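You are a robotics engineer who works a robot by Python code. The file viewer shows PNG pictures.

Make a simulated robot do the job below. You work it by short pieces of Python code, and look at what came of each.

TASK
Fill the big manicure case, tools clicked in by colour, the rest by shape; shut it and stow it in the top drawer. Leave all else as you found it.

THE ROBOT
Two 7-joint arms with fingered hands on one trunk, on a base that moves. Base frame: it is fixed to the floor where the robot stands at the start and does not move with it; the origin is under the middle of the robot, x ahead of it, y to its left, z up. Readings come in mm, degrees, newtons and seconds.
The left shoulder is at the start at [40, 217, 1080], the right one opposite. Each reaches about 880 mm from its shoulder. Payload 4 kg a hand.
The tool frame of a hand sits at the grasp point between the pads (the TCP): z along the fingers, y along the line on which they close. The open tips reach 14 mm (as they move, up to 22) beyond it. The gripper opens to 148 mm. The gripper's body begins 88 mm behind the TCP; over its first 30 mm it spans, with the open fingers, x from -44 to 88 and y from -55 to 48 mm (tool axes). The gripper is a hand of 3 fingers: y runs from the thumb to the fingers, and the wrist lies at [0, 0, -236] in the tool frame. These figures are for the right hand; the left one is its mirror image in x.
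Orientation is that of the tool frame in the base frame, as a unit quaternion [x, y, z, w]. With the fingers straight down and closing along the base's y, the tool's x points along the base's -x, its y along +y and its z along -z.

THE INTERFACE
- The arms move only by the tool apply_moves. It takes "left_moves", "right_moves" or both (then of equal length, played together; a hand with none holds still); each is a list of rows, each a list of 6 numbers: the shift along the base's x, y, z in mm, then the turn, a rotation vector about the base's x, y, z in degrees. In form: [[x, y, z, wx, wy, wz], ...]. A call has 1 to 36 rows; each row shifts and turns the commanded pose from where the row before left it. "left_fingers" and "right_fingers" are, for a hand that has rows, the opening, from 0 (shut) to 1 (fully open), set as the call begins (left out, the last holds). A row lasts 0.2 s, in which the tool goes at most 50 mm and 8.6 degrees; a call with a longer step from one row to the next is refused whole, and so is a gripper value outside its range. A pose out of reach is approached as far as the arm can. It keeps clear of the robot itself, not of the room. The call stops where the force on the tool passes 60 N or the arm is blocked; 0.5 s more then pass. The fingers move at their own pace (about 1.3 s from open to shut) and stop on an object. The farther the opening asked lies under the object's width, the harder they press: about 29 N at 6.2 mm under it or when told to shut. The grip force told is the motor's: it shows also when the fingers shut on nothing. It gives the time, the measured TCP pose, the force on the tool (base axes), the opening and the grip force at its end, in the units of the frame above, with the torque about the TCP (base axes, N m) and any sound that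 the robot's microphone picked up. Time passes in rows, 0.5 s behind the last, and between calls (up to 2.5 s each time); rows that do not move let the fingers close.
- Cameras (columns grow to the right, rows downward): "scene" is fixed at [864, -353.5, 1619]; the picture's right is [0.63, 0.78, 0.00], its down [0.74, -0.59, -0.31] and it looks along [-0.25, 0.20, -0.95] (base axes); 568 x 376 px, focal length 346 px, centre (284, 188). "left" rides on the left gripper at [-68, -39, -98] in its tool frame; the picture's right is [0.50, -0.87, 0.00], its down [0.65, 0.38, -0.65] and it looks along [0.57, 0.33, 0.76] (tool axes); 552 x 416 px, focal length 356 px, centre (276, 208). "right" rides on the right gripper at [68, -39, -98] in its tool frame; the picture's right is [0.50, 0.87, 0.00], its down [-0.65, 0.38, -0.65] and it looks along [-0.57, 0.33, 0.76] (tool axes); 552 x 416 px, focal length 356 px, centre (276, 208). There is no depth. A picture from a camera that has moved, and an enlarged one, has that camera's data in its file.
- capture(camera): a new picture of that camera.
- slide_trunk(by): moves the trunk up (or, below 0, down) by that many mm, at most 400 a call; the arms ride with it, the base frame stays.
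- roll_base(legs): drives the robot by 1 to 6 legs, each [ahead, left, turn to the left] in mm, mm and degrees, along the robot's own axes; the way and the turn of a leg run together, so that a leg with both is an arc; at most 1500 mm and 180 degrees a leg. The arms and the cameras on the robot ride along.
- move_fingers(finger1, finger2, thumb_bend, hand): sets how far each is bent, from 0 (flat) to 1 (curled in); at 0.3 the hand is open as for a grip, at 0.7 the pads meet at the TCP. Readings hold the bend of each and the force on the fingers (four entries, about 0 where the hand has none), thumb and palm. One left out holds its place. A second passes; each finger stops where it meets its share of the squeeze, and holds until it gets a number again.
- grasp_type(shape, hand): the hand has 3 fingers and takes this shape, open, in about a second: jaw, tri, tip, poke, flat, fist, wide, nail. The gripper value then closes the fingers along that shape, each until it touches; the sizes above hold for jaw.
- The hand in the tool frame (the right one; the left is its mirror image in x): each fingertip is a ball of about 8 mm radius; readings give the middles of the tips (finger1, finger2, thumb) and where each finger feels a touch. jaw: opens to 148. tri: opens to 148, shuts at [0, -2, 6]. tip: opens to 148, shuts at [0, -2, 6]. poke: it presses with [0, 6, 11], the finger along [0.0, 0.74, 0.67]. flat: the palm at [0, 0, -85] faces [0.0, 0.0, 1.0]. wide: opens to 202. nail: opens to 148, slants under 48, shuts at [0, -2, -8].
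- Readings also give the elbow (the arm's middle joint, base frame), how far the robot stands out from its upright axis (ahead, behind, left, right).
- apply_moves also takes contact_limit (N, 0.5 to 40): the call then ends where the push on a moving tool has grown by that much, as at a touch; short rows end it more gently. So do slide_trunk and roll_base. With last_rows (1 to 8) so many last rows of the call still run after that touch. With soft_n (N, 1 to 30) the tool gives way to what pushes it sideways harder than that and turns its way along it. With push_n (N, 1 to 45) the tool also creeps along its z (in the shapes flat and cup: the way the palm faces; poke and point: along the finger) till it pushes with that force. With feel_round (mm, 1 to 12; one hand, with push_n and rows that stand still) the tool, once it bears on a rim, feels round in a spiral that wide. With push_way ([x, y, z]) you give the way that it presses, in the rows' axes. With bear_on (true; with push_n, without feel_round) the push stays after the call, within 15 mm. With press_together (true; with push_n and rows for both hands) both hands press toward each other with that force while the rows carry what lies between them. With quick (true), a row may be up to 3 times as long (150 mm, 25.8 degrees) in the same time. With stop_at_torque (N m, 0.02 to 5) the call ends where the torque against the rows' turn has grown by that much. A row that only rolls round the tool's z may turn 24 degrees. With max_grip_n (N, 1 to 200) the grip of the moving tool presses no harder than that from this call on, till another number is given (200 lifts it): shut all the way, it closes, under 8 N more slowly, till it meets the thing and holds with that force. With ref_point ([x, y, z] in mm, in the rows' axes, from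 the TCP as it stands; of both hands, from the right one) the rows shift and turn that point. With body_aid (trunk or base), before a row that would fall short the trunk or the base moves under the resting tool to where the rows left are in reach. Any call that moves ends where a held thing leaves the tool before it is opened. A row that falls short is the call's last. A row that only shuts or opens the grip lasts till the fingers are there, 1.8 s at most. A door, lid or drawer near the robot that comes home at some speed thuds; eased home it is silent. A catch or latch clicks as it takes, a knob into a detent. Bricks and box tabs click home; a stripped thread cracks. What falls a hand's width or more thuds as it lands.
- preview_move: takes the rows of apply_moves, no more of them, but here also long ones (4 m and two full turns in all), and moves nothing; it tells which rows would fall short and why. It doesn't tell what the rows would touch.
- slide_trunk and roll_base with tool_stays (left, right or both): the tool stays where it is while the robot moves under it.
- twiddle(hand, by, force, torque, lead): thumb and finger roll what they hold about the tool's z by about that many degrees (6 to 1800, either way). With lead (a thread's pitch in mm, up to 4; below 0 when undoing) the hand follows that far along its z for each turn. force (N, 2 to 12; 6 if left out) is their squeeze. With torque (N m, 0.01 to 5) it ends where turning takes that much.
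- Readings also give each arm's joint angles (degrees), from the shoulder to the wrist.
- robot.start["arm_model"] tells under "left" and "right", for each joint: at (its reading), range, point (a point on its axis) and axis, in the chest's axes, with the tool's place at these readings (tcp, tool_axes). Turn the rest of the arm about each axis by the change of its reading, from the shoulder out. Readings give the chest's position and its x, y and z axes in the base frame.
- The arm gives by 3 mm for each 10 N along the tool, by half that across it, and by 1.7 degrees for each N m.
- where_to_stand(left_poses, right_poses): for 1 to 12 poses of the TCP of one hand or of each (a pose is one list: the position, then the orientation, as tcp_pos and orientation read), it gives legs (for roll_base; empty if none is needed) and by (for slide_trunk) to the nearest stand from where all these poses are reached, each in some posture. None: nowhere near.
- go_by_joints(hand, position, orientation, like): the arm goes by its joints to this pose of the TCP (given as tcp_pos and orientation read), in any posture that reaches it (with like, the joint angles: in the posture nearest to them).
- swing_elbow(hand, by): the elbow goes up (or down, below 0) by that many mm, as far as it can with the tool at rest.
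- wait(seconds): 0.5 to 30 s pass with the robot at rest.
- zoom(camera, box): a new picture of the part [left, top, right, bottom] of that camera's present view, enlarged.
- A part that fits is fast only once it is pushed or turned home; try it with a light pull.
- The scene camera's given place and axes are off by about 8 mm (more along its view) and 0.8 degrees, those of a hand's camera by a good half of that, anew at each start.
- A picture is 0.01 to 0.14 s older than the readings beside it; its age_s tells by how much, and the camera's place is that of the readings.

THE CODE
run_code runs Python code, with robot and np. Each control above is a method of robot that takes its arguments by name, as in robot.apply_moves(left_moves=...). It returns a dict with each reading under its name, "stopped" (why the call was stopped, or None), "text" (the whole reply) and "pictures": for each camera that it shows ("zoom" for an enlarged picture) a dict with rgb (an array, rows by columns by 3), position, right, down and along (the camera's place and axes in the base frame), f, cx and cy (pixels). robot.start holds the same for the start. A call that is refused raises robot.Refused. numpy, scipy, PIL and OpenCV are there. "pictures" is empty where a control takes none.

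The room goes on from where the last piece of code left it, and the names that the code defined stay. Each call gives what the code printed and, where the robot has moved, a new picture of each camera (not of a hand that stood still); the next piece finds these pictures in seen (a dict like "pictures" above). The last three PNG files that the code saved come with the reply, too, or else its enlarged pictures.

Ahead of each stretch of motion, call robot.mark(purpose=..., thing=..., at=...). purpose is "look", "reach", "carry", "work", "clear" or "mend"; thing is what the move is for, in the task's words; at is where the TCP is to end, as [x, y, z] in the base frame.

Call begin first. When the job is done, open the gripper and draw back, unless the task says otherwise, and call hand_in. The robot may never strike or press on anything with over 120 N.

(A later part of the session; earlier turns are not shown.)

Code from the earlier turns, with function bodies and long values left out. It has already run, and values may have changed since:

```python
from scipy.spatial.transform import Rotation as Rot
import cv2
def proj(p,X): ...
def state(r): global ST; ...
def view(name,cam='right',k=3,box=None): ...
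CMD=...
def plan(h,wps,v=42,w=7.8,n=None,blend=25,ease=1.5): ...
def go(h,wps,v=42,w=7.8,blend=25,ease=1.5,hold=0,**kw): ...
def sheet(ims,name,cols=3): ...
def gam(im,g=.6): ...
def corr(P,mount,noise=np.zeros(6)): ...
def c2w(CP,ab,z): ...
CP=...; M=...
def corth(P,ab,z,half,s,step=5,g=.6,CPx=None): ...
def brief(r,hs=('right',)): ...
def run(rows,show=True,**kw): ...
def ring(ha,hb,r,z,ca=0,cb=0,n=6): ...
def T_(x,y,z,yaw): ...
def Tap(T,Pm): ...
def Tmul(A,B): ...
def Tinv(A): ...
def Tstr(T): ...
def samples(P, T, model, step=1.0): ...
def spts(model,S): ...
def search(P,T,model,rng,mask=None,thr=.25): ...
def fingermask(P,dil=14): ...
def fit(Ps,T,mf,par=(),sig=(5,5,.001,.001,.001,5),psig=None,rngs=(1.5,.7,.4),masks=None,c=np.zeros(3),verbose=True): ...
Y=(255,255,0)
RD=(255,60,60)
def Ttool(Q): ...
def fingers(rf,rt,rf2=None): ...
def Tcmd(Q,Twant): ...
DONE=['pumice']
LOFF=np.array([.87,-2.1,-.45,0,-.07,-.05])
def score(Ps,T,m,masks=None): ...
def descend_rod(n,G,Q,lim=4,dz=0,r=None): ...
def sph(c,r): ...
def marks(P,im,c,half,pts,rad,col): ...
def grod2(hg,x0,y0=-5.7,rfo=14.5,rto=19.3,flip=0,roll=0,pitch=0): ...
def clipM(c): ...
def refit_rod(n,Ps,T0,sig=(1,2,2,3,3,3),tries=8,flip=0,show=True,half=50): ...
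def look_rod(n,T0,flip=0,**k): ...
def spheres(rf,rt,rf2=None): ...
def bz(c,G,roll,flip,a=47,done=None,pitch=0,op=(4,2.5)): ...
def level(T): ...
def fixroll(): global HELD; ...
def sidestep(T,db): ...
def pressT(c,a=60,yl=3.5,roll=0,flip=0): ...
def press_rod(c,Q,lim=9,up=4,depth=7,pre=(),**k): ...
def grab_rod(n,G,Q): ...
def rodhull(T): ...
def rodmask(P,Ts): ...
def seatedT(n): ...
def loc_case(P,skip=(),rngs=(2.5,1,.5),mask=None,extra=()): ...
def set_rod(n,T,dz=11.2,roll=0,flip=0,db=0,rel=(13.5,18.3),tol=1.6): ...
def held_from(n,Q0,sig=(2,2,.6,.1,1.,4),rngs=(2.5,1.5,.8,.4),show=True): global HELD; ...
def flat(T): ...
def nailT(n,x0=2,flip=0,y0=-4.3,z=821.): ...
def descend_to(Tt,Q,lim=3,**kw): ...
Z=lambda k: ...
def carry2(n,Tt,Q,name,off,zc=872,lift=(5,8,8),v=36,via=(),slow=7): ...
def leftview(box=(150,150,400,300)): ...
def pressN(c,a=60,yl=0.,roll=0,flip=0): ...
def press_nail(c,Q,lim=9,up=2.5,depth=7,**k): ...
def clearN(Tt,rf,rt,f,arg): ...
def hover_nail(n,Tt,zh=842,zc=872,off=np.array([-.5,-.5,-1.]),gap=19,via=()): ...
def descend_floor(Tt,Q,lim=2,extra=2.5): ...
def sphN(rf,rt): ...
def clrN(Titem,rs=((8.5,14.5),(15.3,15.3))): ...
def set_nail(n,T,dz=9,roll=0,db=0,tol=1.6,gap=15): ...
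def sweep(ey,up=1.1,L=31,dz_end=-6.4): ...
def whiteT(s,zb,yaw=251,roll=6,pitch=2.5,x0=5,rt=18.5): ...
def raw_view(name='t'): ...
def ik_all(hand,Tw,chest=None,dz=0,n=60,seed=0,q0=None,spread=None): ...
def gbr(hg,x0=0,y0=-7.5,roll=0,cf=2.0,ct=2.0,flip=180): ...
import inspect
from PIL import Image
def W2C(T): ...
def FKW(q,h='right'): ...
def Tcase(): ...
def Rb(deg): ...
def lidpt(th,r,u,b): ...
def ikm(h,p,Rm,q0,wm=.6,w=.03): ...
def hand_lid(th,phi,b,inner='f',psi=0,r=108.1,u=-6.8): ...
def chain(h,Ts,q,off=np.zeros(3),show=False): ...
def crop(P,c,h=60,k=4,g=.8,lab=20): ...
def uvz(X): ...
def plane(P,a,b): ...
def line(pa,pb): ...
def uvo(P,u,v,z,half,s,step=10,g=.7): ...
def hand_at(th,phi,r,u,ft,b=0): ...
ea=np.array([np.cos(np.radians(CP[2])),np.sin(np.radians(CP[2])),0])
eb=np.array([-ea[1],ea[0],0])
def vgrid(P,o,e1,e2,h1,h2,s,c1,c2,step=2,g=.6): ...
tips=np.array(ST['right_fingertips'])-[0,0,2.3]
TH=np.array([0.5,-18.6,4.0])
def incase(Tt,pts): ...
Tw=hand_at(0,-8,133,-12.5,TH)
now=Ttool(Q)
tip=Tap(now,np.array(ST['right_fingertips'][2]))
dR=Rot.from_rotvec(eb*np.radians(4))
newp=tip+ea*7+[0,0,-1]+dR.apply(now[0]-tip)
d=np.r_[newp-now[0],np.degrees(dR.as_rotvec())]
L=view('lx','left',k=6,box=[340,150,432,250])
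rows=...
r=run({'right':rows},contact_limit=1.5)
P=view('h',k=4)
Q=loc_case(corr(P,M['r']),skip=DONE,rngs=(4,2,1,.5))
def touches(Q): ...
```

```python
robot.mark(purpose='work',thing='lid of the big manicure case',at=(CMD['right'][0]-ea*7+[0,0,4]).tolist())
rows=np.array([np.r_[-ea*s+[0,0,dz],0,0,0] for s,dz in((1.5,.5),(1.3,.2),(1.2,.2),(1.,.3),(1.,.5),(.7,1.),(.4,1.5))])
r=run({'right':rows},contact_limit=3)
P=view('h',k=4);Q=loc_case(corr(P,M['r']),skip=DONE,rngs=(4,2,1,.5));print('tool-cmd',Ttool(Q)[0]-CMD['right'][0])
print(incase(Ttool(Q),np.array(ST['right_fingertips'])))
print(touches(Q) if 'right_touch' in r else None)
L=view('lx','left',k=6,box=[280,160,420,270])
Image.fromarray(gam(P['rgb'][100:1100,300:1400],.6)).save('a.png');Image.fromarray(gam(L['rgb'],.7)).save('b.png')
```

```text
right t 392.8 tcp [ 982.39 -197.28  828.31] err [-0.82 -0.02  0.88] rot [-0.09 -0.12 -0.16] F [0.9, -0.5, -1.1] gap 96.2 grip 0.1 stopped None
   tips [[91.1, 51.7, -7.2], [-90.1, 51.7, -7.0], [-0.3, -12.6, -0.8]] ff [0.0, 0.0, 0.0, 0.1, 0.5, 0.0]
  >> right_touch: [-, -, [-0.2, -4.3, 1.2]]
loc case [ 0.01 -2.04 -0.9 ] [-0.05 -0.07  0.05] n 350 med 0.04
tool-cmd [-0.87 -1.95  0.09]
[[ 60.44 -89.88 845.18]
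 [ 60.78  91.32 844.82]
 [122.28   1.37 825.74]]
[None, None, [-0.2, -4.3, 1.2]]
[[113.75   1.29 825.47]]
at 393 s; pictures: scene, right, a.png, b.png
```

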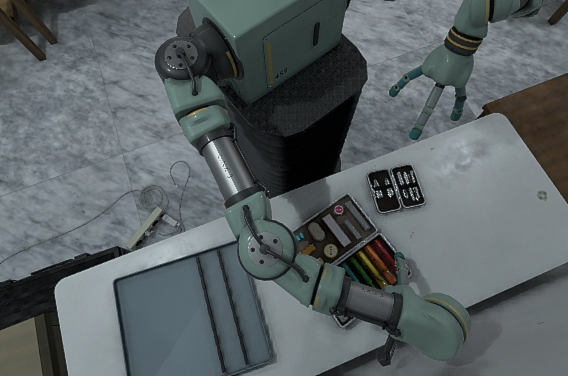

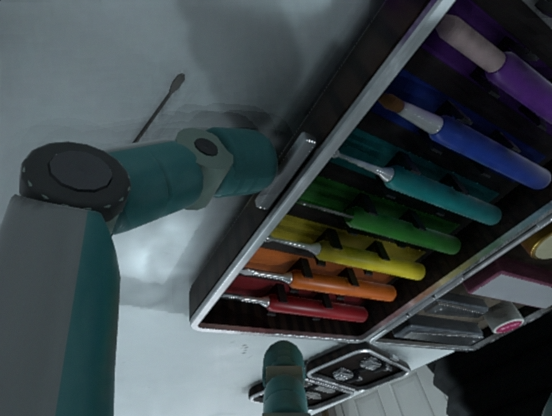

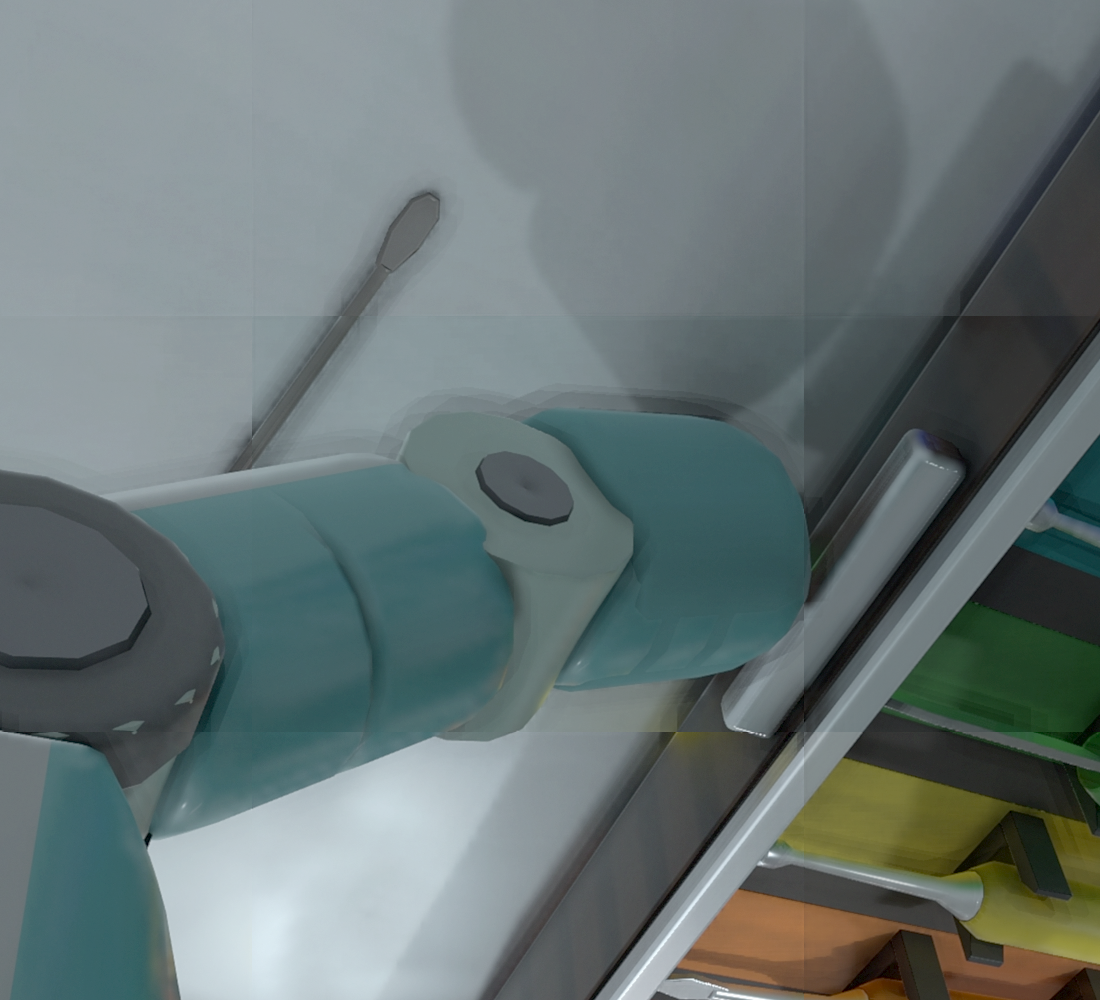

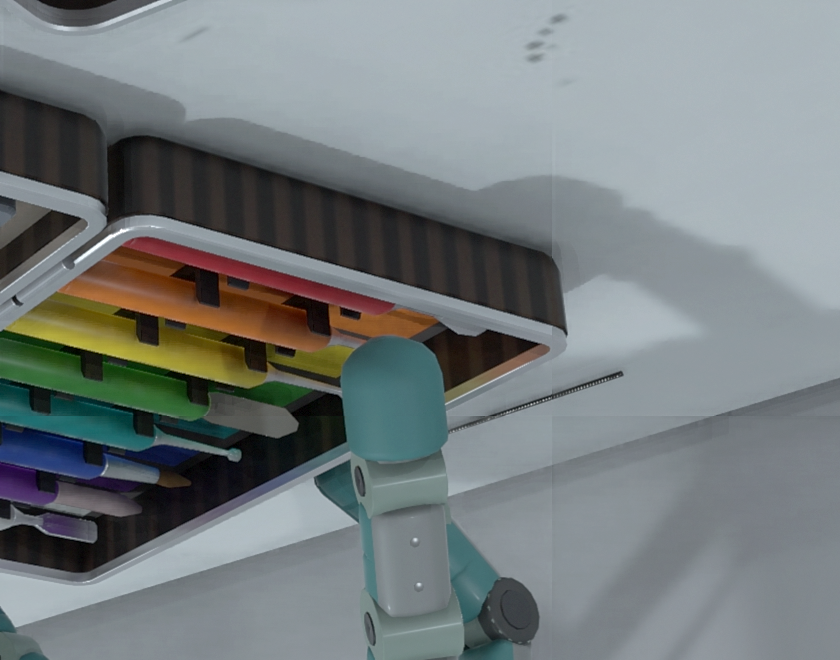

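```python
def lidM(th):
    m=[]
    for u,g in((0,.8),(-20.8,0)):
        R_=ring(58+g-0.2,100+g,11,0)[:,:2]+[58.6,0];m.append(('loop',np.array([lidpt(th,x,u,y) for x,y in R_])))
    m.append(('loop',np.array([lidpt(th,r_,u,b) for r_,u,b in((116.4,-6,16),(122.3,-6,16),(122.3,-6,-16),(116.4,-6,-16))])))
    return m
def baseM():
    return [('loop',np.c_[ring(58+g,100+g,11,0)[:,:2]+[-58.2,0],np.full(len(ring(58,100,11,0)),z)]) for z,g in((834.3,.8),(813.5,0))]
def draw(P,items,c,half,size=640,g=.6,pts=()):
    uv=proj(P,c);sc=P['f']/np.linalg.norm(c-P['position']);k=size/(2*half*sc)
    Mx=np.array([[k,0,size/2-k*uv[0]+.5*k-.5],[0,k,size/2-k*uv[1]+.5*k-.5]]);im=np.ascontiguousarray(gam(cv2.warpAffine(P['rgb'],Mx,(size,size),flags=cv2.INTER_CUBIC),g))
    for T,m,col in items:
        for _,V in m:
            V=Tap(T,V);V=np.r_[V,V[:1]]
            for a,b in zip(V,V[1:]):
                n=max(1,int(np.linalg.norm(b-a)/(half/30)))
                X=a+(b-a)*(np.arange(n)/n)[:,None];X=X[(X-P['position'])@P['along']>10]
                for q in ((proj(P,X)-uv)*k+size/2-.5 if len(X) else []):
                    if abs(q).max()<5000: cv2.circle(im,(int(q[0]*8),int(q[1]*8)),8,col,-1,cv2.LINE_AA,3)
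    for X,rad,col in pts:
        q=(proj(P,X)-uv)*k+size/2-.5;cv2.circle(im,(int(q[0]*8),int(q[1]*8)),int(8*rad*k*P['f']/((X-P['position'])@P['along'])),col,1,cv2.LINE_AA,3)
    return im
L=leftview((150,150,440,300))
tp=Tap(Ttool(Q),np.array(ST['right_fingertips'][2]));tc=Tap(Ttool(Q),np.array(ST['right_touch'][2]))
it=[(Tcase(),lidM(0),Y),(Tcase(),baseM(),RD)];pp=[(tp,8,(255,0,255)),(tc,.7,(0,255,0))]
sheet([draw(Q,it,tp,32,760,pts=pp),draw(L,it,tp+[-30,30,0],60,760,pts=pp)],'a.png',2)
```

```text
loc case [-0.64 -0.07 -0.49] [-0.03 -0.03  0.04] n 34 med 0.03
at 393 s; pictures: a.png
```

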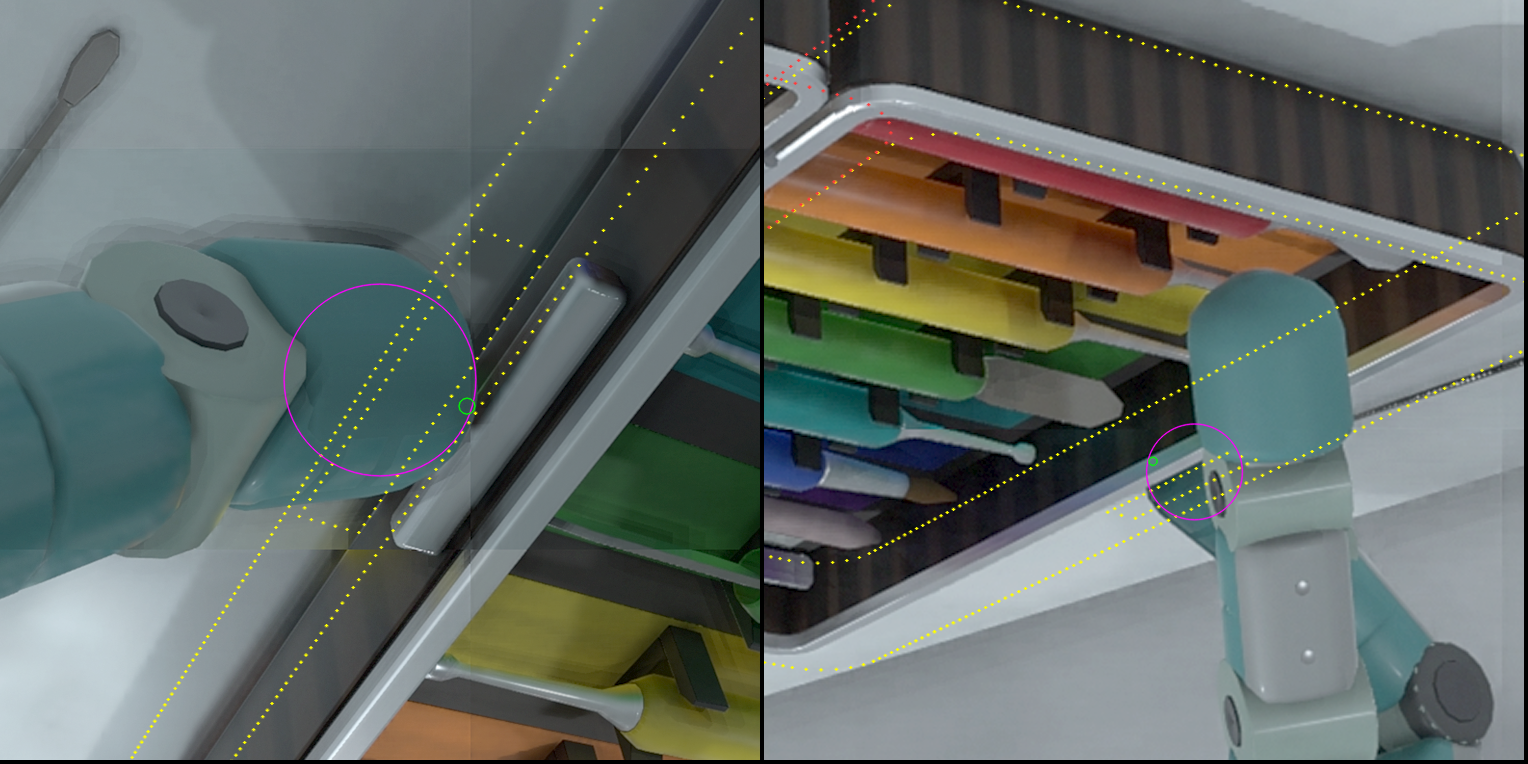

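```python
CP0=CP.copy()
Qr=corr(P,M['r'],np.array([0,-2.3,-1.2,-.03,-.13,0]));print(Qr['position']-corr(P,M['r'])['position'])
for da in (-7,-9,-11):
    CP[:]=CP0;CP[:2]+=ea[:2]*da
    Q=loc_case(corr(P,M['r']),skip=DONE,rngs=(3,2,1,.5));L=leftview((150,150,440,300))
CP[:]=CP0;CP[:2]+=ea[:2]*-9
Q=loc_case(corr(P,M['r']),skip=DONE,rngs=(3,2,1,.5));L=leftview((150,150,440,300))
print(incase(Ttool(Q),np.array(ST['right_fingertips'])),touches(Q))
tp=Tap(Ttool(Q),np.array(ST['right_fingertips'][2]));tc=Tap(Ttool(Q),np.array(ST['right_touch'][2]))
it=[(Tcase(),lidM(0),Y),(Tcase(),baseM(),RD)];pp=[(tp,8,(255,0,255)),(tc,.7,(0,255,0))]
sheet([draw(Q,it,tp,45,760,pts=pp),draw(L,it,c2w(CP,[0,20],825)[0],135,760,pts=pp)],'a.png',2)
```

```text
[ 0.  -2.3 -1.2]
loc case [-2.33 -1.86 -0.94] [-0.05 -0.08  0.03] n 336 med 0.04
loc case [-0.1   0.08  0.25] [0.01 0.02 0.01] n 81 med 0.02
loc case [ 0.7  -2.02 -1.02] [-0.06 -0.12  0.01] n 350 med 0.04
loc case [-0.73 -0.05 -0.47] [-0.01 -0.03  0.03] n 76 med 0.03
loc case [ 0.94 -2.07 -1.04] [-0.07 -0.12  0.01] n 404 med 0.03
loc case [ 0.06 -0.    0.06] [ 0.01  0.   -0.  ] n 5 med 0.08
loc case [ 0.7  -2.02 -1.02] [-0.06 -0.12  0.01] n 350 med 0.04
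loc case [-0.66  0.04 -0.56] [-0.02 -0.03  0.02] n 75 med 0.03
[None, None, [-0.2, -4.3, 1.2]]
[[ 70.08 -89.88 845.16]
 [ 70.3   91.32 844.84]
 [131.85   1.42 825.68]] [[123.31   1.33 825.42]]
at 393 s; pictures: a.png
```

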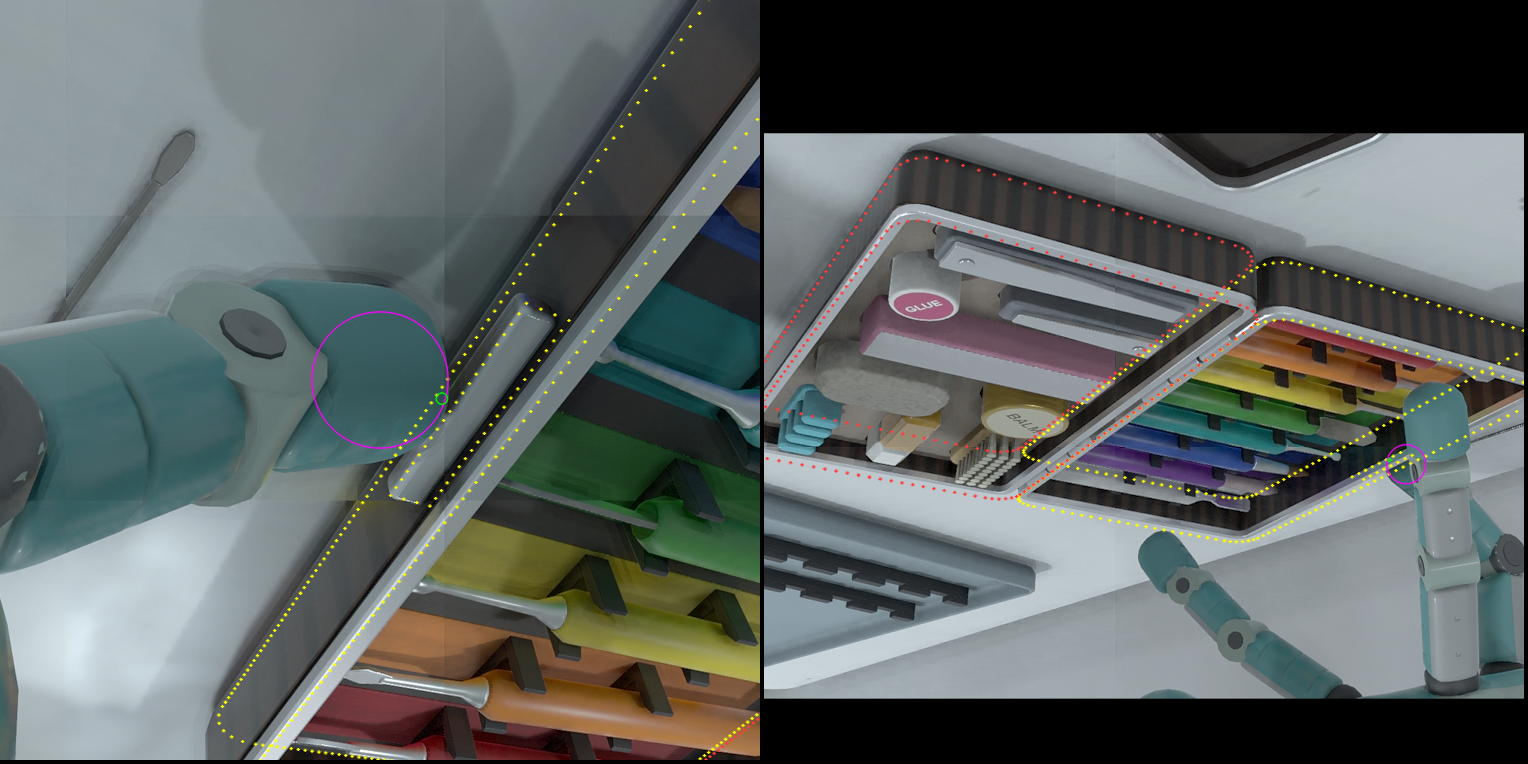

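```python
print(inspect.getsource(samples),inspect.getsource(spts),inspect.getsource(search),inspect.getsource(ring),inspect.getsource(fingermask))
sheet([corth(L,[0,80],834.3,(125,35),5,10,.6),corth(Q,[95,70],834.3,(40,45),12,5,.6)],'a.png',2)
```

```text
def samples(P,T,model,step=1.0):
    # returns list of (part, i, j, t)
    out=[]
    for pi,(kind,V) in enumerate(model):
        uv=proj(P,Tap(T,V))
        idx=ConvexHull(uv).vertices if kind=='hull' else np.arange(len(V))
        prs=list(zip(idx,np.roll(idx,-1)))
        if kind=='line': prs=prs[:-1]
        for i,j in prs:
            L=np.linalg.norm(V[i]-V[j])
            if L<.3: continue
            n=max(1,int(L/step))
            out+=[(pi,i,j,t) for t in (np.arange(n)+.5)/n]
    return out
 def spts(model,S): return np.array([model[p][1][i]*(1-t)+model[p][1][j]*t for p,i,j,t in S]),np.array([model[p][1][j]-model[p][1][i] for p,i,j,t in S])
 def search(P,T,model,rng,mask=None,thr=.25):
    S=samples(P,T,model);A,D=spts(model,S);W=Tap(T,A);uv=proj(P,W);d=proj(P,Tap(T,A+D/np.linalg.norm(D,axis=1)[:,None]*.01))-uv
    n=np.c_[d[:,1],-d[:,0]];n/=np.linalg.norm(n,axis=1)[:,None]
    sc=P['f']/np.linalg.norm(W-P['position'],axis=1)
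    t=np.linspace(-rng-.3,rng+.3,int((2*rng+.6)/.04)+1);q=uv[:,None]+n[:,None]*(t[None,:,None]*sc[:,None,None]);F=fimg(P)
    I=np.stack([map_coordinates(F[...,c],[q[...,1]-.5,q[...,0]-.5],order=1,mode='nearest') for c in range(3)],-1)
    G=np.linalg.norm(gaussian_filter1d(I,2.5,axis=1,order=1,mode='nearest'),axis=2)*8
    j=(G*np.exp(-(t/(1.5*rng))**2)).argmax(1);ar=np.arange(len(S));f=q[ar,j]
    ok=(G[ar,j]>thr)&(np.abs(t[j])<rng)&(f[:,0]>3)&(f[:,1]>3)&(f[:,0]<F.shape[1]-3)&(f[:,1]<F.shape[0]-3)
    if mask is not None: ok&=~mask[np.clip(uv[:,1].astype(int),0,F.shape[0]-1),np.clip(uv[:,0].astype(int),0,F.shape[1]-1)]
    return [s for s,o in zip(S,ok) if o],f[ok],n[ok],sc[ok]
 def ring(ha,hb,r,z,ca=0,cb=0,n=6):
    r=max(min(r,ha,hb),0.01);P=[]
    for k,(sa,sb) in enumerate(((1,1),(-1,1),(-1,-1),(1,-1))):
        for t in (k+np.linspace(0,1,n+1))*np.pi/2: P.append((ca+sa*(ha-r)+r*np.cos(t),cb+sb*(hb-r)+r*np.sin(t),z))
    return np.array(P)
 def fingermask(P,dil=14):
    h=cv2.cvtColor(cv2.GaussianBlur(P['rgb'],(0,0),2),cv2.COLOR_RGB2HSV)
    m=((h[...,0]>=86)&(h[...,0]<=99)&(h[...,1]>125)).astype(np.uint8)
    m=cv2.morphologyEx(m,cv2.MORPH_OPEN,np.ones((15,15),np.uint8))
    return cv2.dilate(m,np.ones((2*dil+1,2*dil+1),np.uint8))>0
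at 393 s; pictures: none, as the robot has not moved
```

```python
a=corth(L,[0,85],834.3,(125,35),5,10,.6);b=corth(Q,[95,75],834.3,(40,40),12,5,.6)
Image.fromarray(a).rotate(90,expand=True).save('a.png');Image.fromarray(b).save('b.png')
```

```text
at 393 s; pictures: a.png, b.png
```

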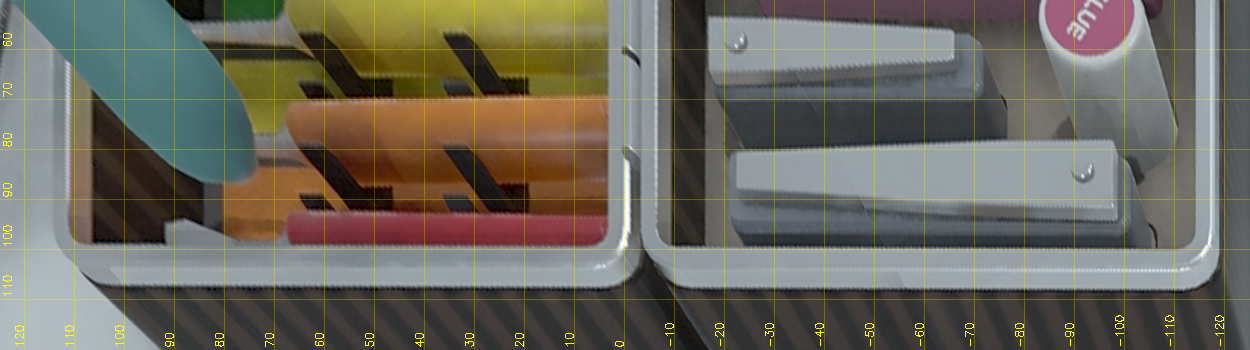

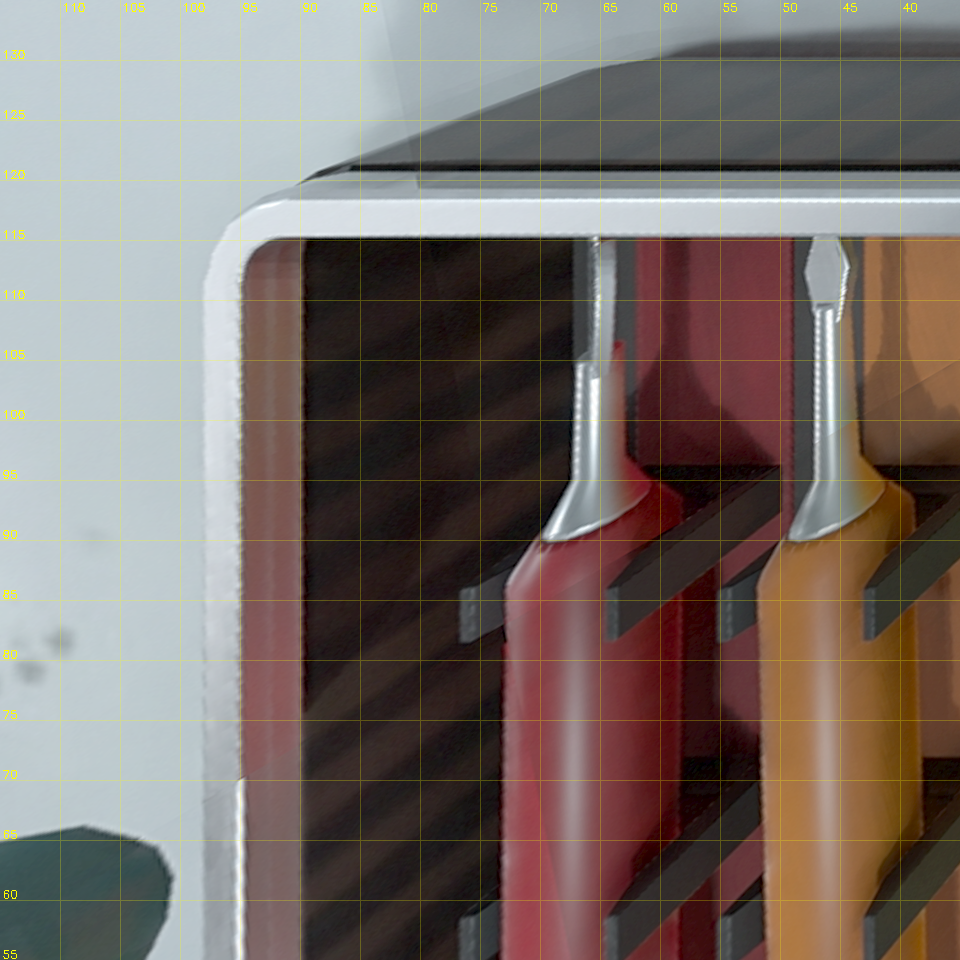

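```python
CP[:2]-=ea[:2]*0.3
HZ=833.0;HA=0.0
def lidM(th):
    m=[]
    for u,g in((0,.5),(-20,0)):
        R_=ring(57.5+g,100.2+g,10,0)[:,:2]+[59.5,0];m.append(('loop',np.array([lidpt(th,x,u,y) for x,y in R_])))
    m.append(('loop',np.array([lidpt(th,r_,u,b) for r_,u,b in((117,-4.5,16),(123,-4.5,16),(123,-4.5,-16),(117,-4.5,-16))])))
    return m
def baseM():
    return [('loop',ring(57.5+g,100.2+g,10,z,ca=-59.5)) for z,g in((833,.5),(813,0))]
Q=loc_case(corr(P,M['r']),skip=DONE,rngs=(2,1,.5))
FG=np.array([0,14.0,3.9])
Tw=hand_at(0,-12,103.5,-4.3+20,FG);p,R=Tcmd(Q,Tw);p0=CMD['right'][0];print(p-p0)
robot.mark(purpose='mend',thing='lid of the big manicure case',at=(p-[0,0,20]).tolist())
r=go('right',[(p0+ea*2+[0,0,8],None),([p[0],p[1],p0[2]+25],R)],v=12,blend=4,ease=1)
r=state(robot.grasp_type(shape='tip',hand='right'));brief(r)
r=run({'right':np.tile([0,0,(p[2]-CMD['right'][0][2])/4,0,0,0],(4,1))},right_fingers=float(2*(28-8)/148))
P=view('h',k=4);Q=loc_case(corr(P,M['r']),skip=DONE,rngs=(4,2,1,.5));print('tool-cmd',Ttool(Q)[0]-CMD['right'][0])
print(incase(Ttool(Q),np.array(ST['right_fingertips'])-[0,0,2.3]))
Image.fromarray(draw(Q,[(Tcase(),lidM(0),Y)],c2w(CP,[112,0],830)[0],55,800)).save('a.png')
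```

```text
loc case [ 0.88 -2.2  -0.88] [-0.12 -0.14  0.03] n 251 med 0.04
[-1.89 -0.96 21.92]
right t 394.4 tcp [ 980.09 -197.71  854.32] err [-1.24  0.51  1.89] rot [ 0.11  0.1  -0.03] F [0.0, 0.4, 0.2] gap 97.7 grip 0.0 stopped None
   tips [[91.1, 51.7, -7.2], [-90.1, 51.7, -7.0], [-0.5, -13.9, 1.5]] ff [0.1, 0.0, 0.1, 0.0, 0.0, 0.0]
right t 395.3 tcp [ 980.36 -197.64  854.49] err [-0.97  0.57  2.05] rot [ 0.06  0.03 -0.08] F [0.6, -0.1, -0.1] gap 147.5 grip 0.1 stopped None
   tips [[71.3, 42.0, 6.6], [-72.6, 41.6, 5.3], [0.0, -78.2, 8.2]] ff [0.0, 0.1, 0.1, 0.0, 0.0, 0.0]
right t 398.4 tcp [ 980.07 -198.28  850.59] err [-1.26 -0.06  1.24] rot [ 0.04 -0.05 -0.07] F [-0.4, 0.5, -0.5] gap 39.5 grip 0.1 stopped None
   tips [[24.4, 13.9, 6.0], [-23.7, 14.1, 7.0], [0.2, -27.3, 5.9]] ff [0.1, 0.0, 0.0, 0.0, 0.0, 0.0]
loc case [ 2.17 -1.34 -2.26] [-0.11 -0.22 -0.1 ] n 416 med 0.04
tool-cmd [ 0.48 -1.32 -0.69]
[[104.29 -23.72 847.92]
 [103.71  24.38 847.07]
 [144.5    0.65 839.39]]
at 398 s; pictures: scene, right, a.png
```

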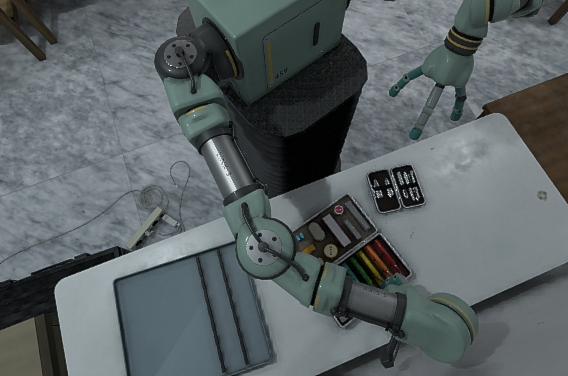

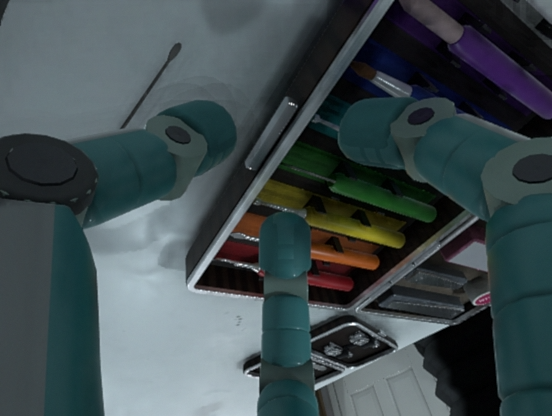

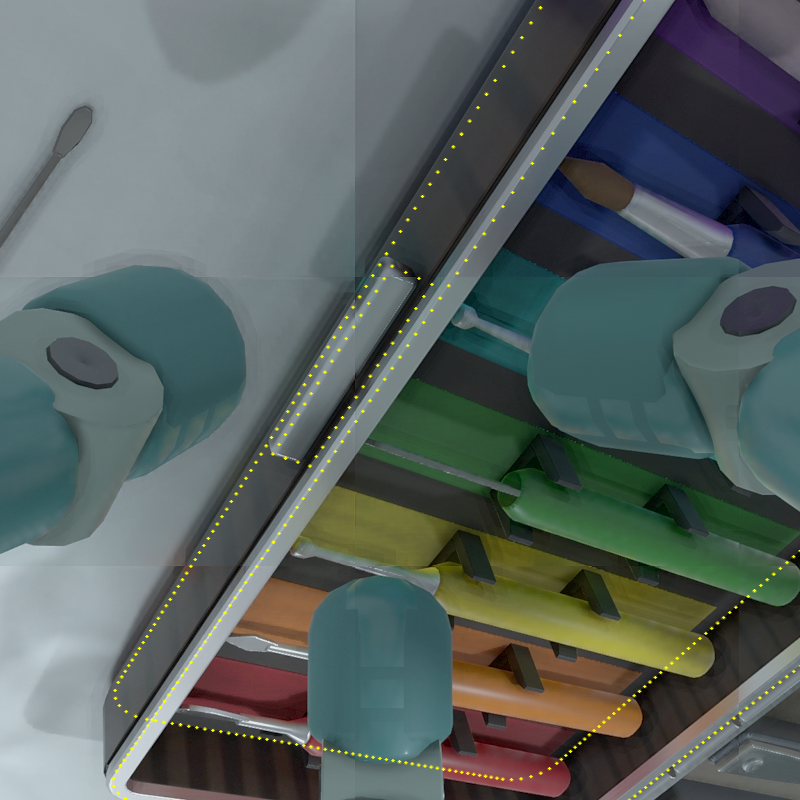

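```python
robot.mark(purpose='reach',thing='lid of the big manicure case',at=(CMD['right'][0]-[0,0,18]).tolist())
fingers(None,17)
d=np.array([0,-.4,-18.2])
r=run({'right':np.array([np.r_[d*f,0,0,0] for f in(.22,.22,.16,.12,.1,.07,.06,.05)])},contact_limit=2.0)
P=view('h',k=4);Q=loc_case(corr(P,M['r']),skip=DONE,rngs=(4,2,1,.5));print('tool-cmd',Ttool(Q)[0]-CMD['right'][0])
print(incase(Ttool(Q),np.array(ST['right_fingertips'])-[0,0,2.3]))
Image.fromarray(draw(Q,[(Tcase(),lidM(0),Y)],c2w(CP,[112,0],830)[0],55,800)).save('a.png')
```

```text
right t 399.5 tcp [ 980.06 -198.18  850.29] err [-1.26  0.04  0.94] rot [ 0.03 -0.04 -0.07] F [0.02, -0.06, 0.09] gap 24.2 grip 0.0 stopped None
   tips [[24.4, 13.9, 6.0], [-23.7, 14.1, 7.0], [-0.4, -16.0, 6.3]] ff [0.0, 0.1, 0.0, 0.1, 0.0, 0.0]
right t 401.4 tcp [ 980.67 -198.23  833.31] err [-0.66  0.39  2.16] rot [ 0.14 -0.06 -0.05] F [0.7, -0.1, 0.0] gap 24.0 grip 0.0 stopped None
   tips [[24.4, 13.9, 6.0], [-23.7, 14.1, 7.0], [0.0, -18.0, 6.6]] ff [0.0, 0.1, 0.0, 0.0, 0.0, 0.0]
loc case [ 2.44 -1.98 -1.71] [ 0.02 -0.1  -0.05] n 318 med 0.04
tool-cmd [ 1.56 -1.67  0.53]
[[105.41 -24.39 830.92]
 [104.86  23.71 830.06]
 [136.41   0.12 823.72]]
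at 401 s; pictures: scene, right, a.png
```

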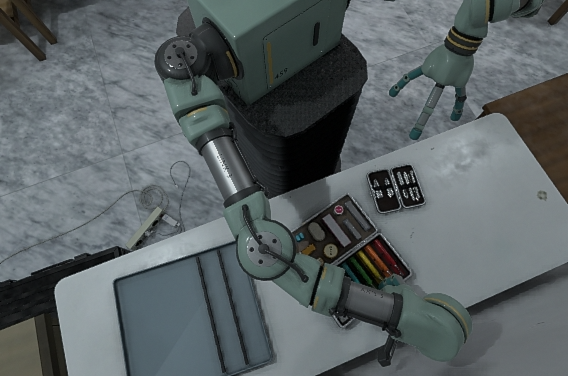

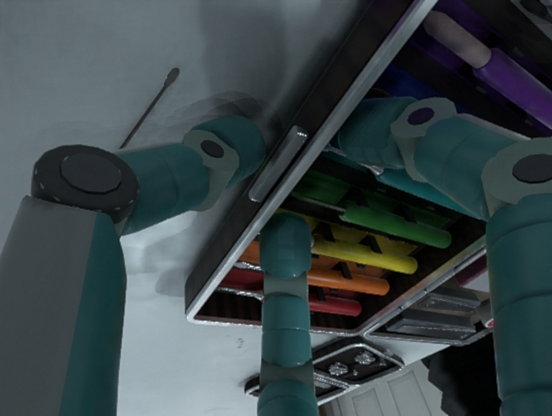

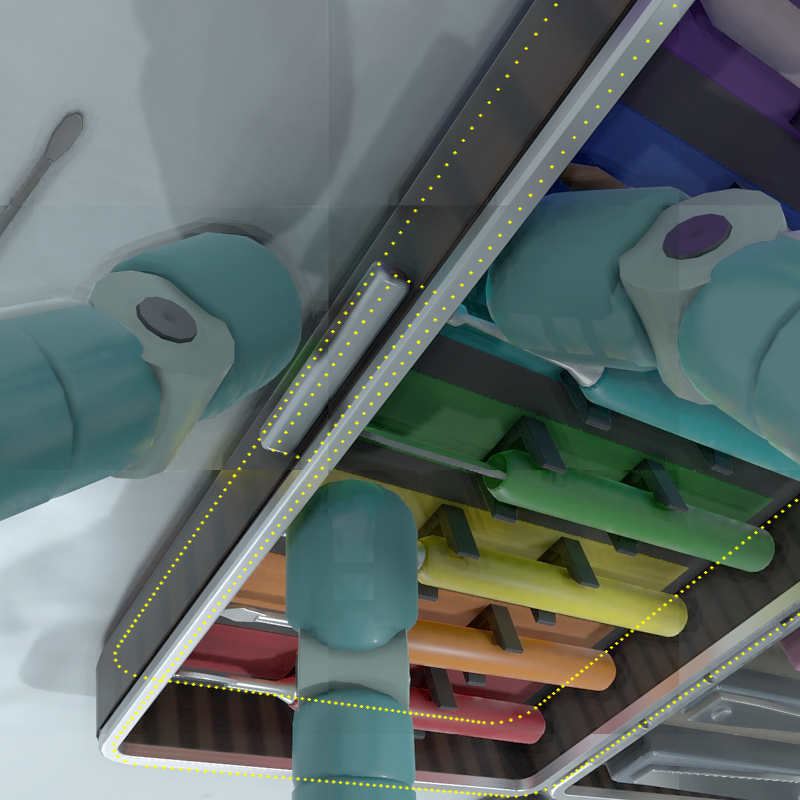

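```python
r=run({'right':np.array([[0,0,-1.2,0,0,0]])},contact_limit=2.5,max_grip_n=8)
r=fingers(26.5,9.0)
r=state(robot.wait(seconds=.6));brief(r)
P=view('h',k=4);Q=loc_case(corr(P,M['r']),skip=DONE,rngs=(4,2,1,.5));print('tool-cmd',Ttool(Q)[0]-CMD['right'][0])
print(incase(Ttool(Q),np.array(ST['right_fingertips'])-[0,0,2.3]));print(touches(Q) if 'right_touch' in r else None)
Image.fromarray(draw(Q,[(Tcase(),lidM(0),Y)],c2w(CP,[112,0],830)[0],55,800)).save('a.png')
```

```text
right t 402.0 tcp [ 979.9  -197.71  831.6 ] err [-1.42  0.9   1.66] rot [ 0.13 -0.04 -0.1 ] F [-0.8, 0.1, -0.5] gap 24.0 grip 0.0 stopped None
   tips [[24.4, 13.9, 6.0], [-23.7, 14.1, 7.0], [0.0, -18.0, 6.6]] ff [0.0, 0.1, 0.0, 0.1, 0.0, 0.0]
right t 403.5 tcp [ 980.86 -197.63  831.21] err [-0.46  0.99  1.27] rot [ 0.1  -0.   -0.12] F [0.91, 0.14, -0.29] gap 17.5 grip 1.8 stopped None
   tips [[22.8, 15.0, 6.0], [-22.9, 14.2, 5.9], [0.5, -7.9, 4.9]] ff [1.1, 1.1, 0.1, 0.0, 1.8, 0.1]
  >> right_touch: [[22.9, 6.7, 3.6], [-22.9, 6.2, 4.2], [-0.3, -1.8, 5.9]]
right t 404.1 tcp [ 980.38 -197.7   831.13] err [-0.94  0.92  1.18] rot [ 0.11 -0.   -0.14] F [-1.63, -0.14, -0.11] gap 17.5 grip 1.3 stopped None
   tips [[22.5, 10.4, 5.2], [-23.1, 11.0, 5.4], [0.5, -12.1, 6.5]] ff [1.1, 1.1, 0.0, 0.1, 0.6, 0.0]
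  >> right_touch: [[22.8, 3.5, 4.3], [-23.0, 4.5, 3.5], [0.2, -5.2, 5.4]]
loc case [-2.85 -2.24 -1.22] [0.03 0.07 0.03] n 232 med 0.05
tool-cmd [-3.66 -1.34 -0.13]
[[103.7  -22.47 829.1 ]
 [103.06  23.13 829.08]
 [125.44  -0.45 823.21]]
[[22.8, 3.5, 4.3], [-23.0, 4.5, 3.5], [0.2, -5.2, 5.4]]
[[110.16 -22.76 826.31]
 [109.34  23.04 827.34]
 [118.44  -0.16 823.46]]
at 404 s; pictures: scene, right, a.png
```

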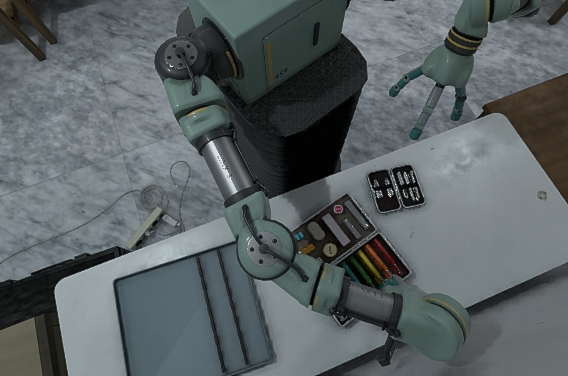

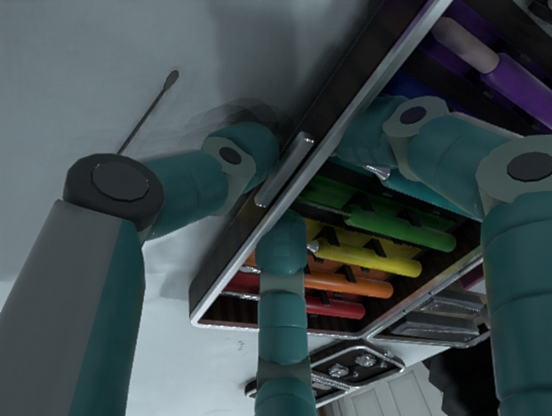

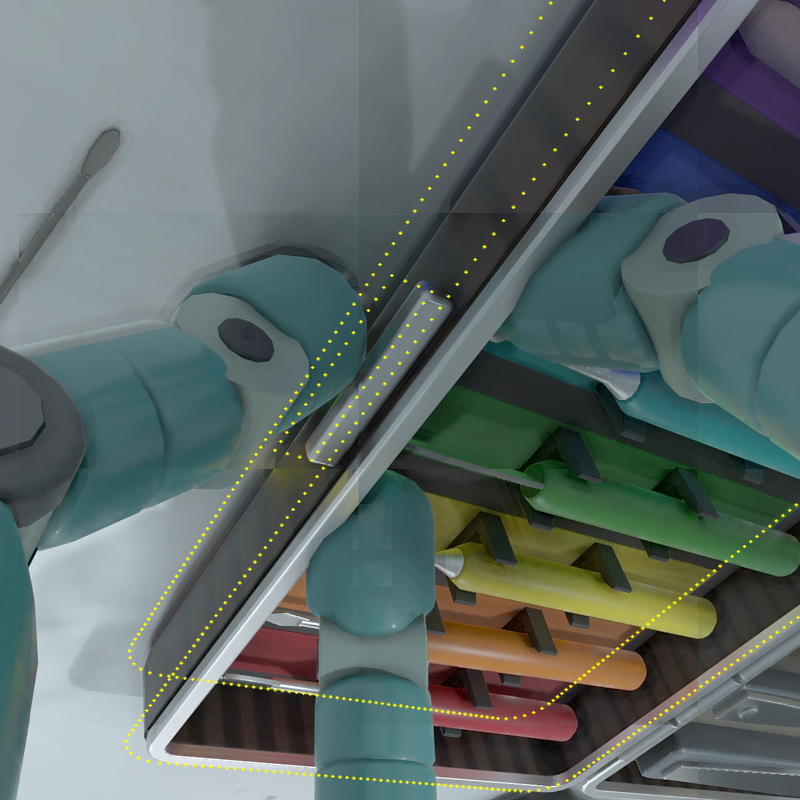

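```python
r=fingers(23.5,6.5)
r=state(robot.wait(seconds=.8));brief(r);print(ST['right_bend'])
LN0=LOFF*[1,1,1,0,0,0]+[-.6,.9,-.1,-.02,-.04,.03]
def leftraw(box=(150,110,440,300)): return corr(view('lx','left',k=4,box=list(box)),M['l'],LN0)
def baseE(dz=0):
    # edges of the foam half that the left camera sees well
    B=ring(57.6,100.4,10,830.2,ca=-59.5);F=ring(57.2,100.1,10,813.3,ca=-59.5);I=ring(54.5,97.5,7,833,ca=-59.5)
    return [('line',B[3:15]),('line',F[3:15]),('line',I[4:15])]
L=leftraw()
for da in (0,-2,-4):
    T_c,_=fit([L],Tmul(Tcase(),T_(da,0,0,0)),lambda:baseE(),sig=(4,3,.3,.01,.01,1),rngs=(2.5,1.5,.8),c=np.array([-60,0,825.]));print(Tstr(Tmul(Tinv(Tcase()),T_c)),score([L],T_c,baseE()))
P=view('h',k=4);Qr=corr(P,M['r'],np.array([1.5,-1.9,-1.7,0,-.1,0]))
print(Tap(Tinv(T_c),Tap(Ttool(Qr),np.array(ST['right_fingertips'])-[0,0,2.3])))
sheet([draw(Qr,[(T_c,lidM(0),Y)],c2w(CP,[112,0],830)[0],55,760),draw(L,[(T_c,lidM(0),Y),(T_c,baseE(),RD)],c2w(CP,[0,20],825)[0],135,760)],'a.png',2)
```

```text
right t 405.2 tcp [ 980.66 -197.27  830.81] err [-0.67  1.35  0.86] rot [ 0.12  0.08 -0.06] F [0.58, -0.01, -0.36] gap 15.6 grip 3.8 stopped None
   tips [[20.7, 12.1, 6.7], [-21.2, 11.9, 5.7], [-1.0, -8.4, 5.3]] ff [2.9, 2.9, 0.0, 0.0, 4.0, 0.1]
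  >> right_touch: [[21.3, 5.7, 4.0], [-20.9, 6.3, 5.3], [-0.1, -3.8, 5.9]]
right t 406.1 tcp [ 980.98 -197.31  830.87] err [-0.34  1.3   0.93] rot [ 0.03  0.05 -0.03] F [-2.06, 0.46, 0.03] gap 15.3 grip 4.3 stopped None
   tips [[20.9, 11.9, 6.7], [-21.2, 11.9, 5.7], [0.3, -10.2, 6.1]] ff [2.9, 3.1, 0.1, 0.1, 4.2, 0.0]
  >> right_touch: [[20.5, 5.1, 4.7], [-20.9, 5.1, 5.3], [-0.5, -4.3, 6.5]]
[0.61, 0.61, 0.69]
fit [ 861.07 -189.54    1.38] ypr [-3.73  0.    0.  ] d [-2.33  2.77  1.39  0.    0.    0.07] par [] n 864 med 0.18
[-2.57  2.71  1.38] ypr [0.07 0.   0.  ] 792
fit [ 861.06 -189.54    1.39] ypr [-3.73  0.    0.  ] d [-0.34  2.64  1.39  0.    0.    0.07] par [] n 864 med 0.18
[-2.57  2.72  1.39] ypr [0.07 0.   0.  ] 792
fit [ 861.06 -189.54    1.39] ypr [-3.73  0.    0.  ] d [1.65 2.5  1.39 0.   0.   0.06] par [] n 864 med 0.19
[-2.58  2.71  1.39] ypr [0.06 0.   0.  ] 794
[[109.37 -22.62 825.85]
 [109.51  19.48 826.83]
 [131.09  -1.99 821.87]]
at 406 s; pictures: scene, a.png
```

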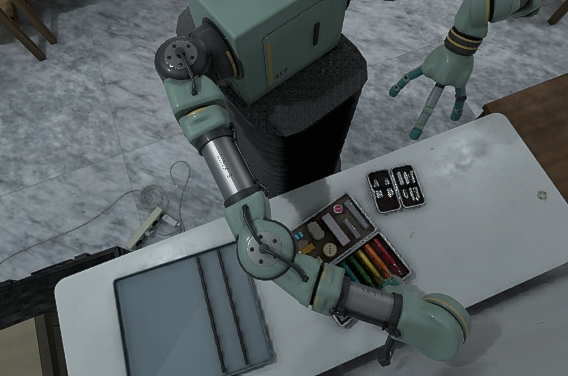

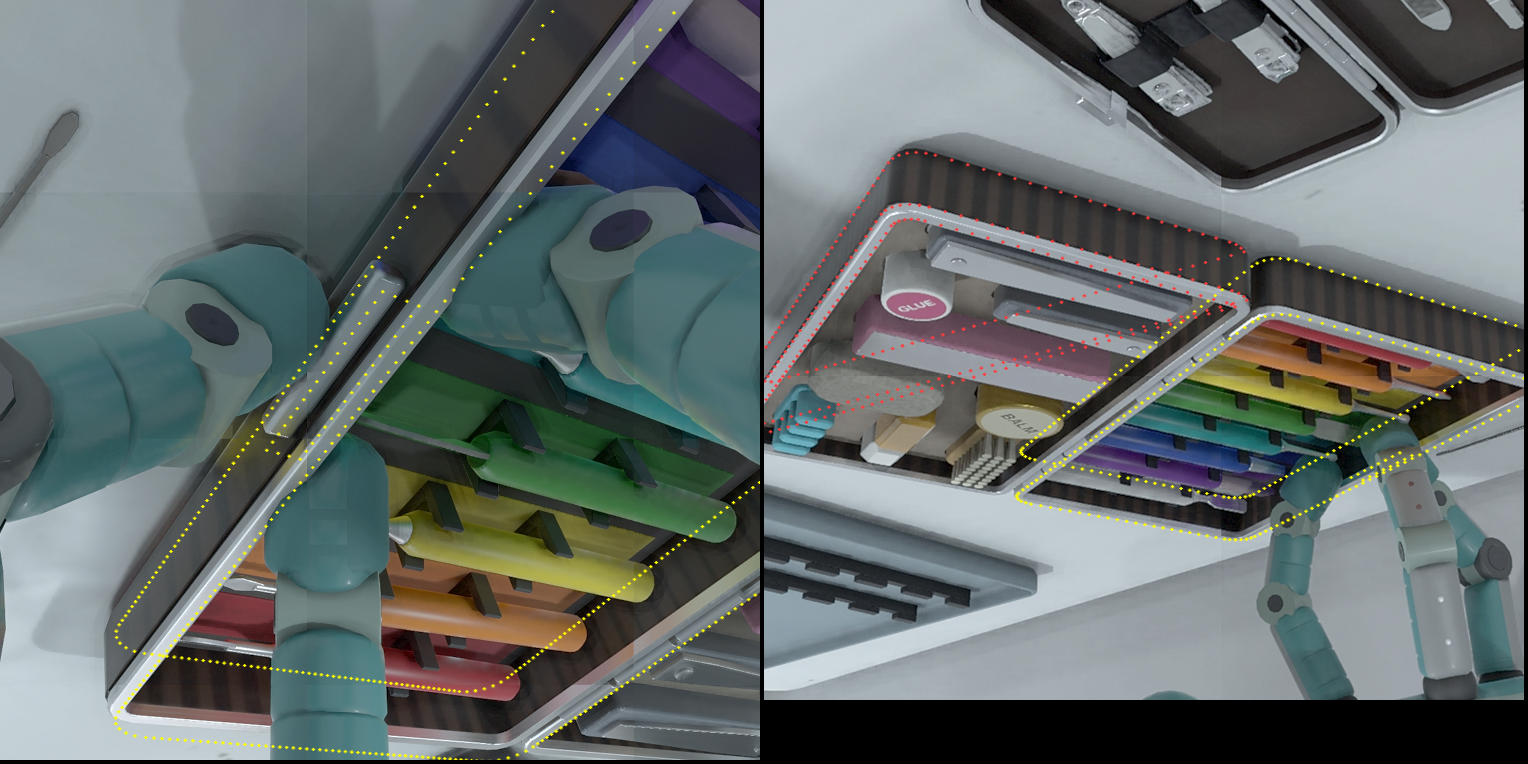

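```python
TC0=T_c;CP[:2]+=ea[:2]*-2.0
def arc_rows(th,ph,piv):
    # the hand turns about the lid point piv=(r,u), which rides on the hinge's arc; th, ph: lists incl. the present values
    rows=[];p,R=CMD['right'];p=p.copy();Rc=Tcase()[1];arm=ARM.copy()
    for k in range(1,len(th)):
        dE=Rc.apply(lidpt(th[k],*piv,0)-lidpt(th[k-1],*piv,0));dR=Rot.from_rotvec(-eb*np.radians(ph[k]-ph[k-1]))
        new=dR.apply(arm);rows.append(np.r_[dE+new-arm,np.degrees(dR.as_rotvec())]);arm=new
    return np.array(rows)
def armof(pt): return -CMD['right'][1].apply(pt)
ARM=armof(np.array([0,-3.5,3.0]))
th=[0,.6,1.8,3.8,6.5,9,11,12];ph=[-12+t*.45 for t in th]
rows=arc_rows(th,ph,(123,-7.3));print(rows)
robot.mark(purpose='work',thing='lid of the big manicure case',at=(CMD['right'][0]+rows[:,:3].sum(0)).tolist())
r=run({'right':np.r_[rows,Z(3)]})
def lidE(th):
    B=ring(57.6,100.4,10,-2.8,ca=59.5);F=ring(57.2,100.1,10,-19.7,ca=59.5);I=ring(54.5,97.5,7,0,ca=59.5)
    return [('line',np.array([lidpt(th,x,u,y) for x,y,u in V])) for V in (B[3:11],F[3:11],I[4:10])]
def track(th0,show=True,half=135):
    global TCn
    L=leftraw((150,90,440,330))
    TCn,_=fit([L],TCn,lambda:baseE(),sig=(4,3,.01,.01,.01,1),rngs=(4,2,.8),c=np.array([-60,0,825.]),verbose=False)
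    ts=np.arange(th0-12,th0+12,.5);Tf=TCn
    sc=[score([L],TCn,lidE(t)) for t in ts];t1=ts[int(np.argmax(sc))]
    print('case moved',Tstr(Tmul(Tinv(TC0),TCn)),'lid',t1,max(sc))
    P=view('h',k=3);Qr=corr(P,M['r'],np.array([1.5,-1.9,-1.7,0,-.1,0]));Tn=Tmul(Tcase(),Tmul(Tinv(TC0),TCn))
    Tl=Tmul(Tn,(np.array([HA,0,HZ]),Rb(t1)))
    print('tips (r,b,u)',Tap(Tinv(Tl),Tap(Ttool(Qr),np.array(ST['right_fingertips'])-[0,0,2.3])).round(1).tolist())
    if show: sheet([draw(Qr,[(Tn,lidM(t1),Y)],Tap(Tl,[112,0,-3]),55,700),draw(L,[(TCn,lidE(t1),Y),(TCn,baseE(),RD)],c2w(CP,[0,20],865)[0],half,700)],'a.png',2)
    return t1,Tl,Qr
TCn=TC0
t1,Tl,Qr=track(12)
```

```text
[[ 0.05 -0.    1.28 -0.02 -0.27 -0.  ]
 [ 0.06 -0.    2.55 -0.04 -0.54 -0.  ]
 [-0.01  0.    4.26 -0.06 -0.9  -0.  ]
 [-0.25  0.02  5.74 -0.08 -1.21 -0.  ]
 [-0.48  0.03  5.3  -0.07 -1.12 -0.  ]
 [-0.55  0.04  4.22 -0.06 -0.9  -0.  ]
 [-0.33  0.02  2.1  -0.03 -0.45 -0.  ]]
right t 408.2 tcp [ 980.13 -198.43  856.17] err [0.3  0.08 0.77] rot [-0.03 -0.05 -0.1 ] F [-0.58, 0.56, -1.66] gap 15.3 grip 5.5 stopped None
   tips [[20.9, 11.9, 6.7], [-20.9, 10.9, 6.0], [0.3, -10.2, 6.1]] ff [3.0, 3.1, 0.1, 0.0, 4.9, 0.0]
  >> right_touch: [[20.4, 4.5, 4.6], [-21.3, 6.1, 4.2], [-0.4, -4.5, 4.9]]
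case moved [ 0.54  0.08 -0.  ] ypr [0.08 0.   0.  ] lid 13.5 250
tips (r,b,u) [[109.0, -21.2, -7.3], [110.2, 20.6, -7.0], [130.0, -0.6, -14.2]]
at 408 s; pictures: scene, right, a.png
```

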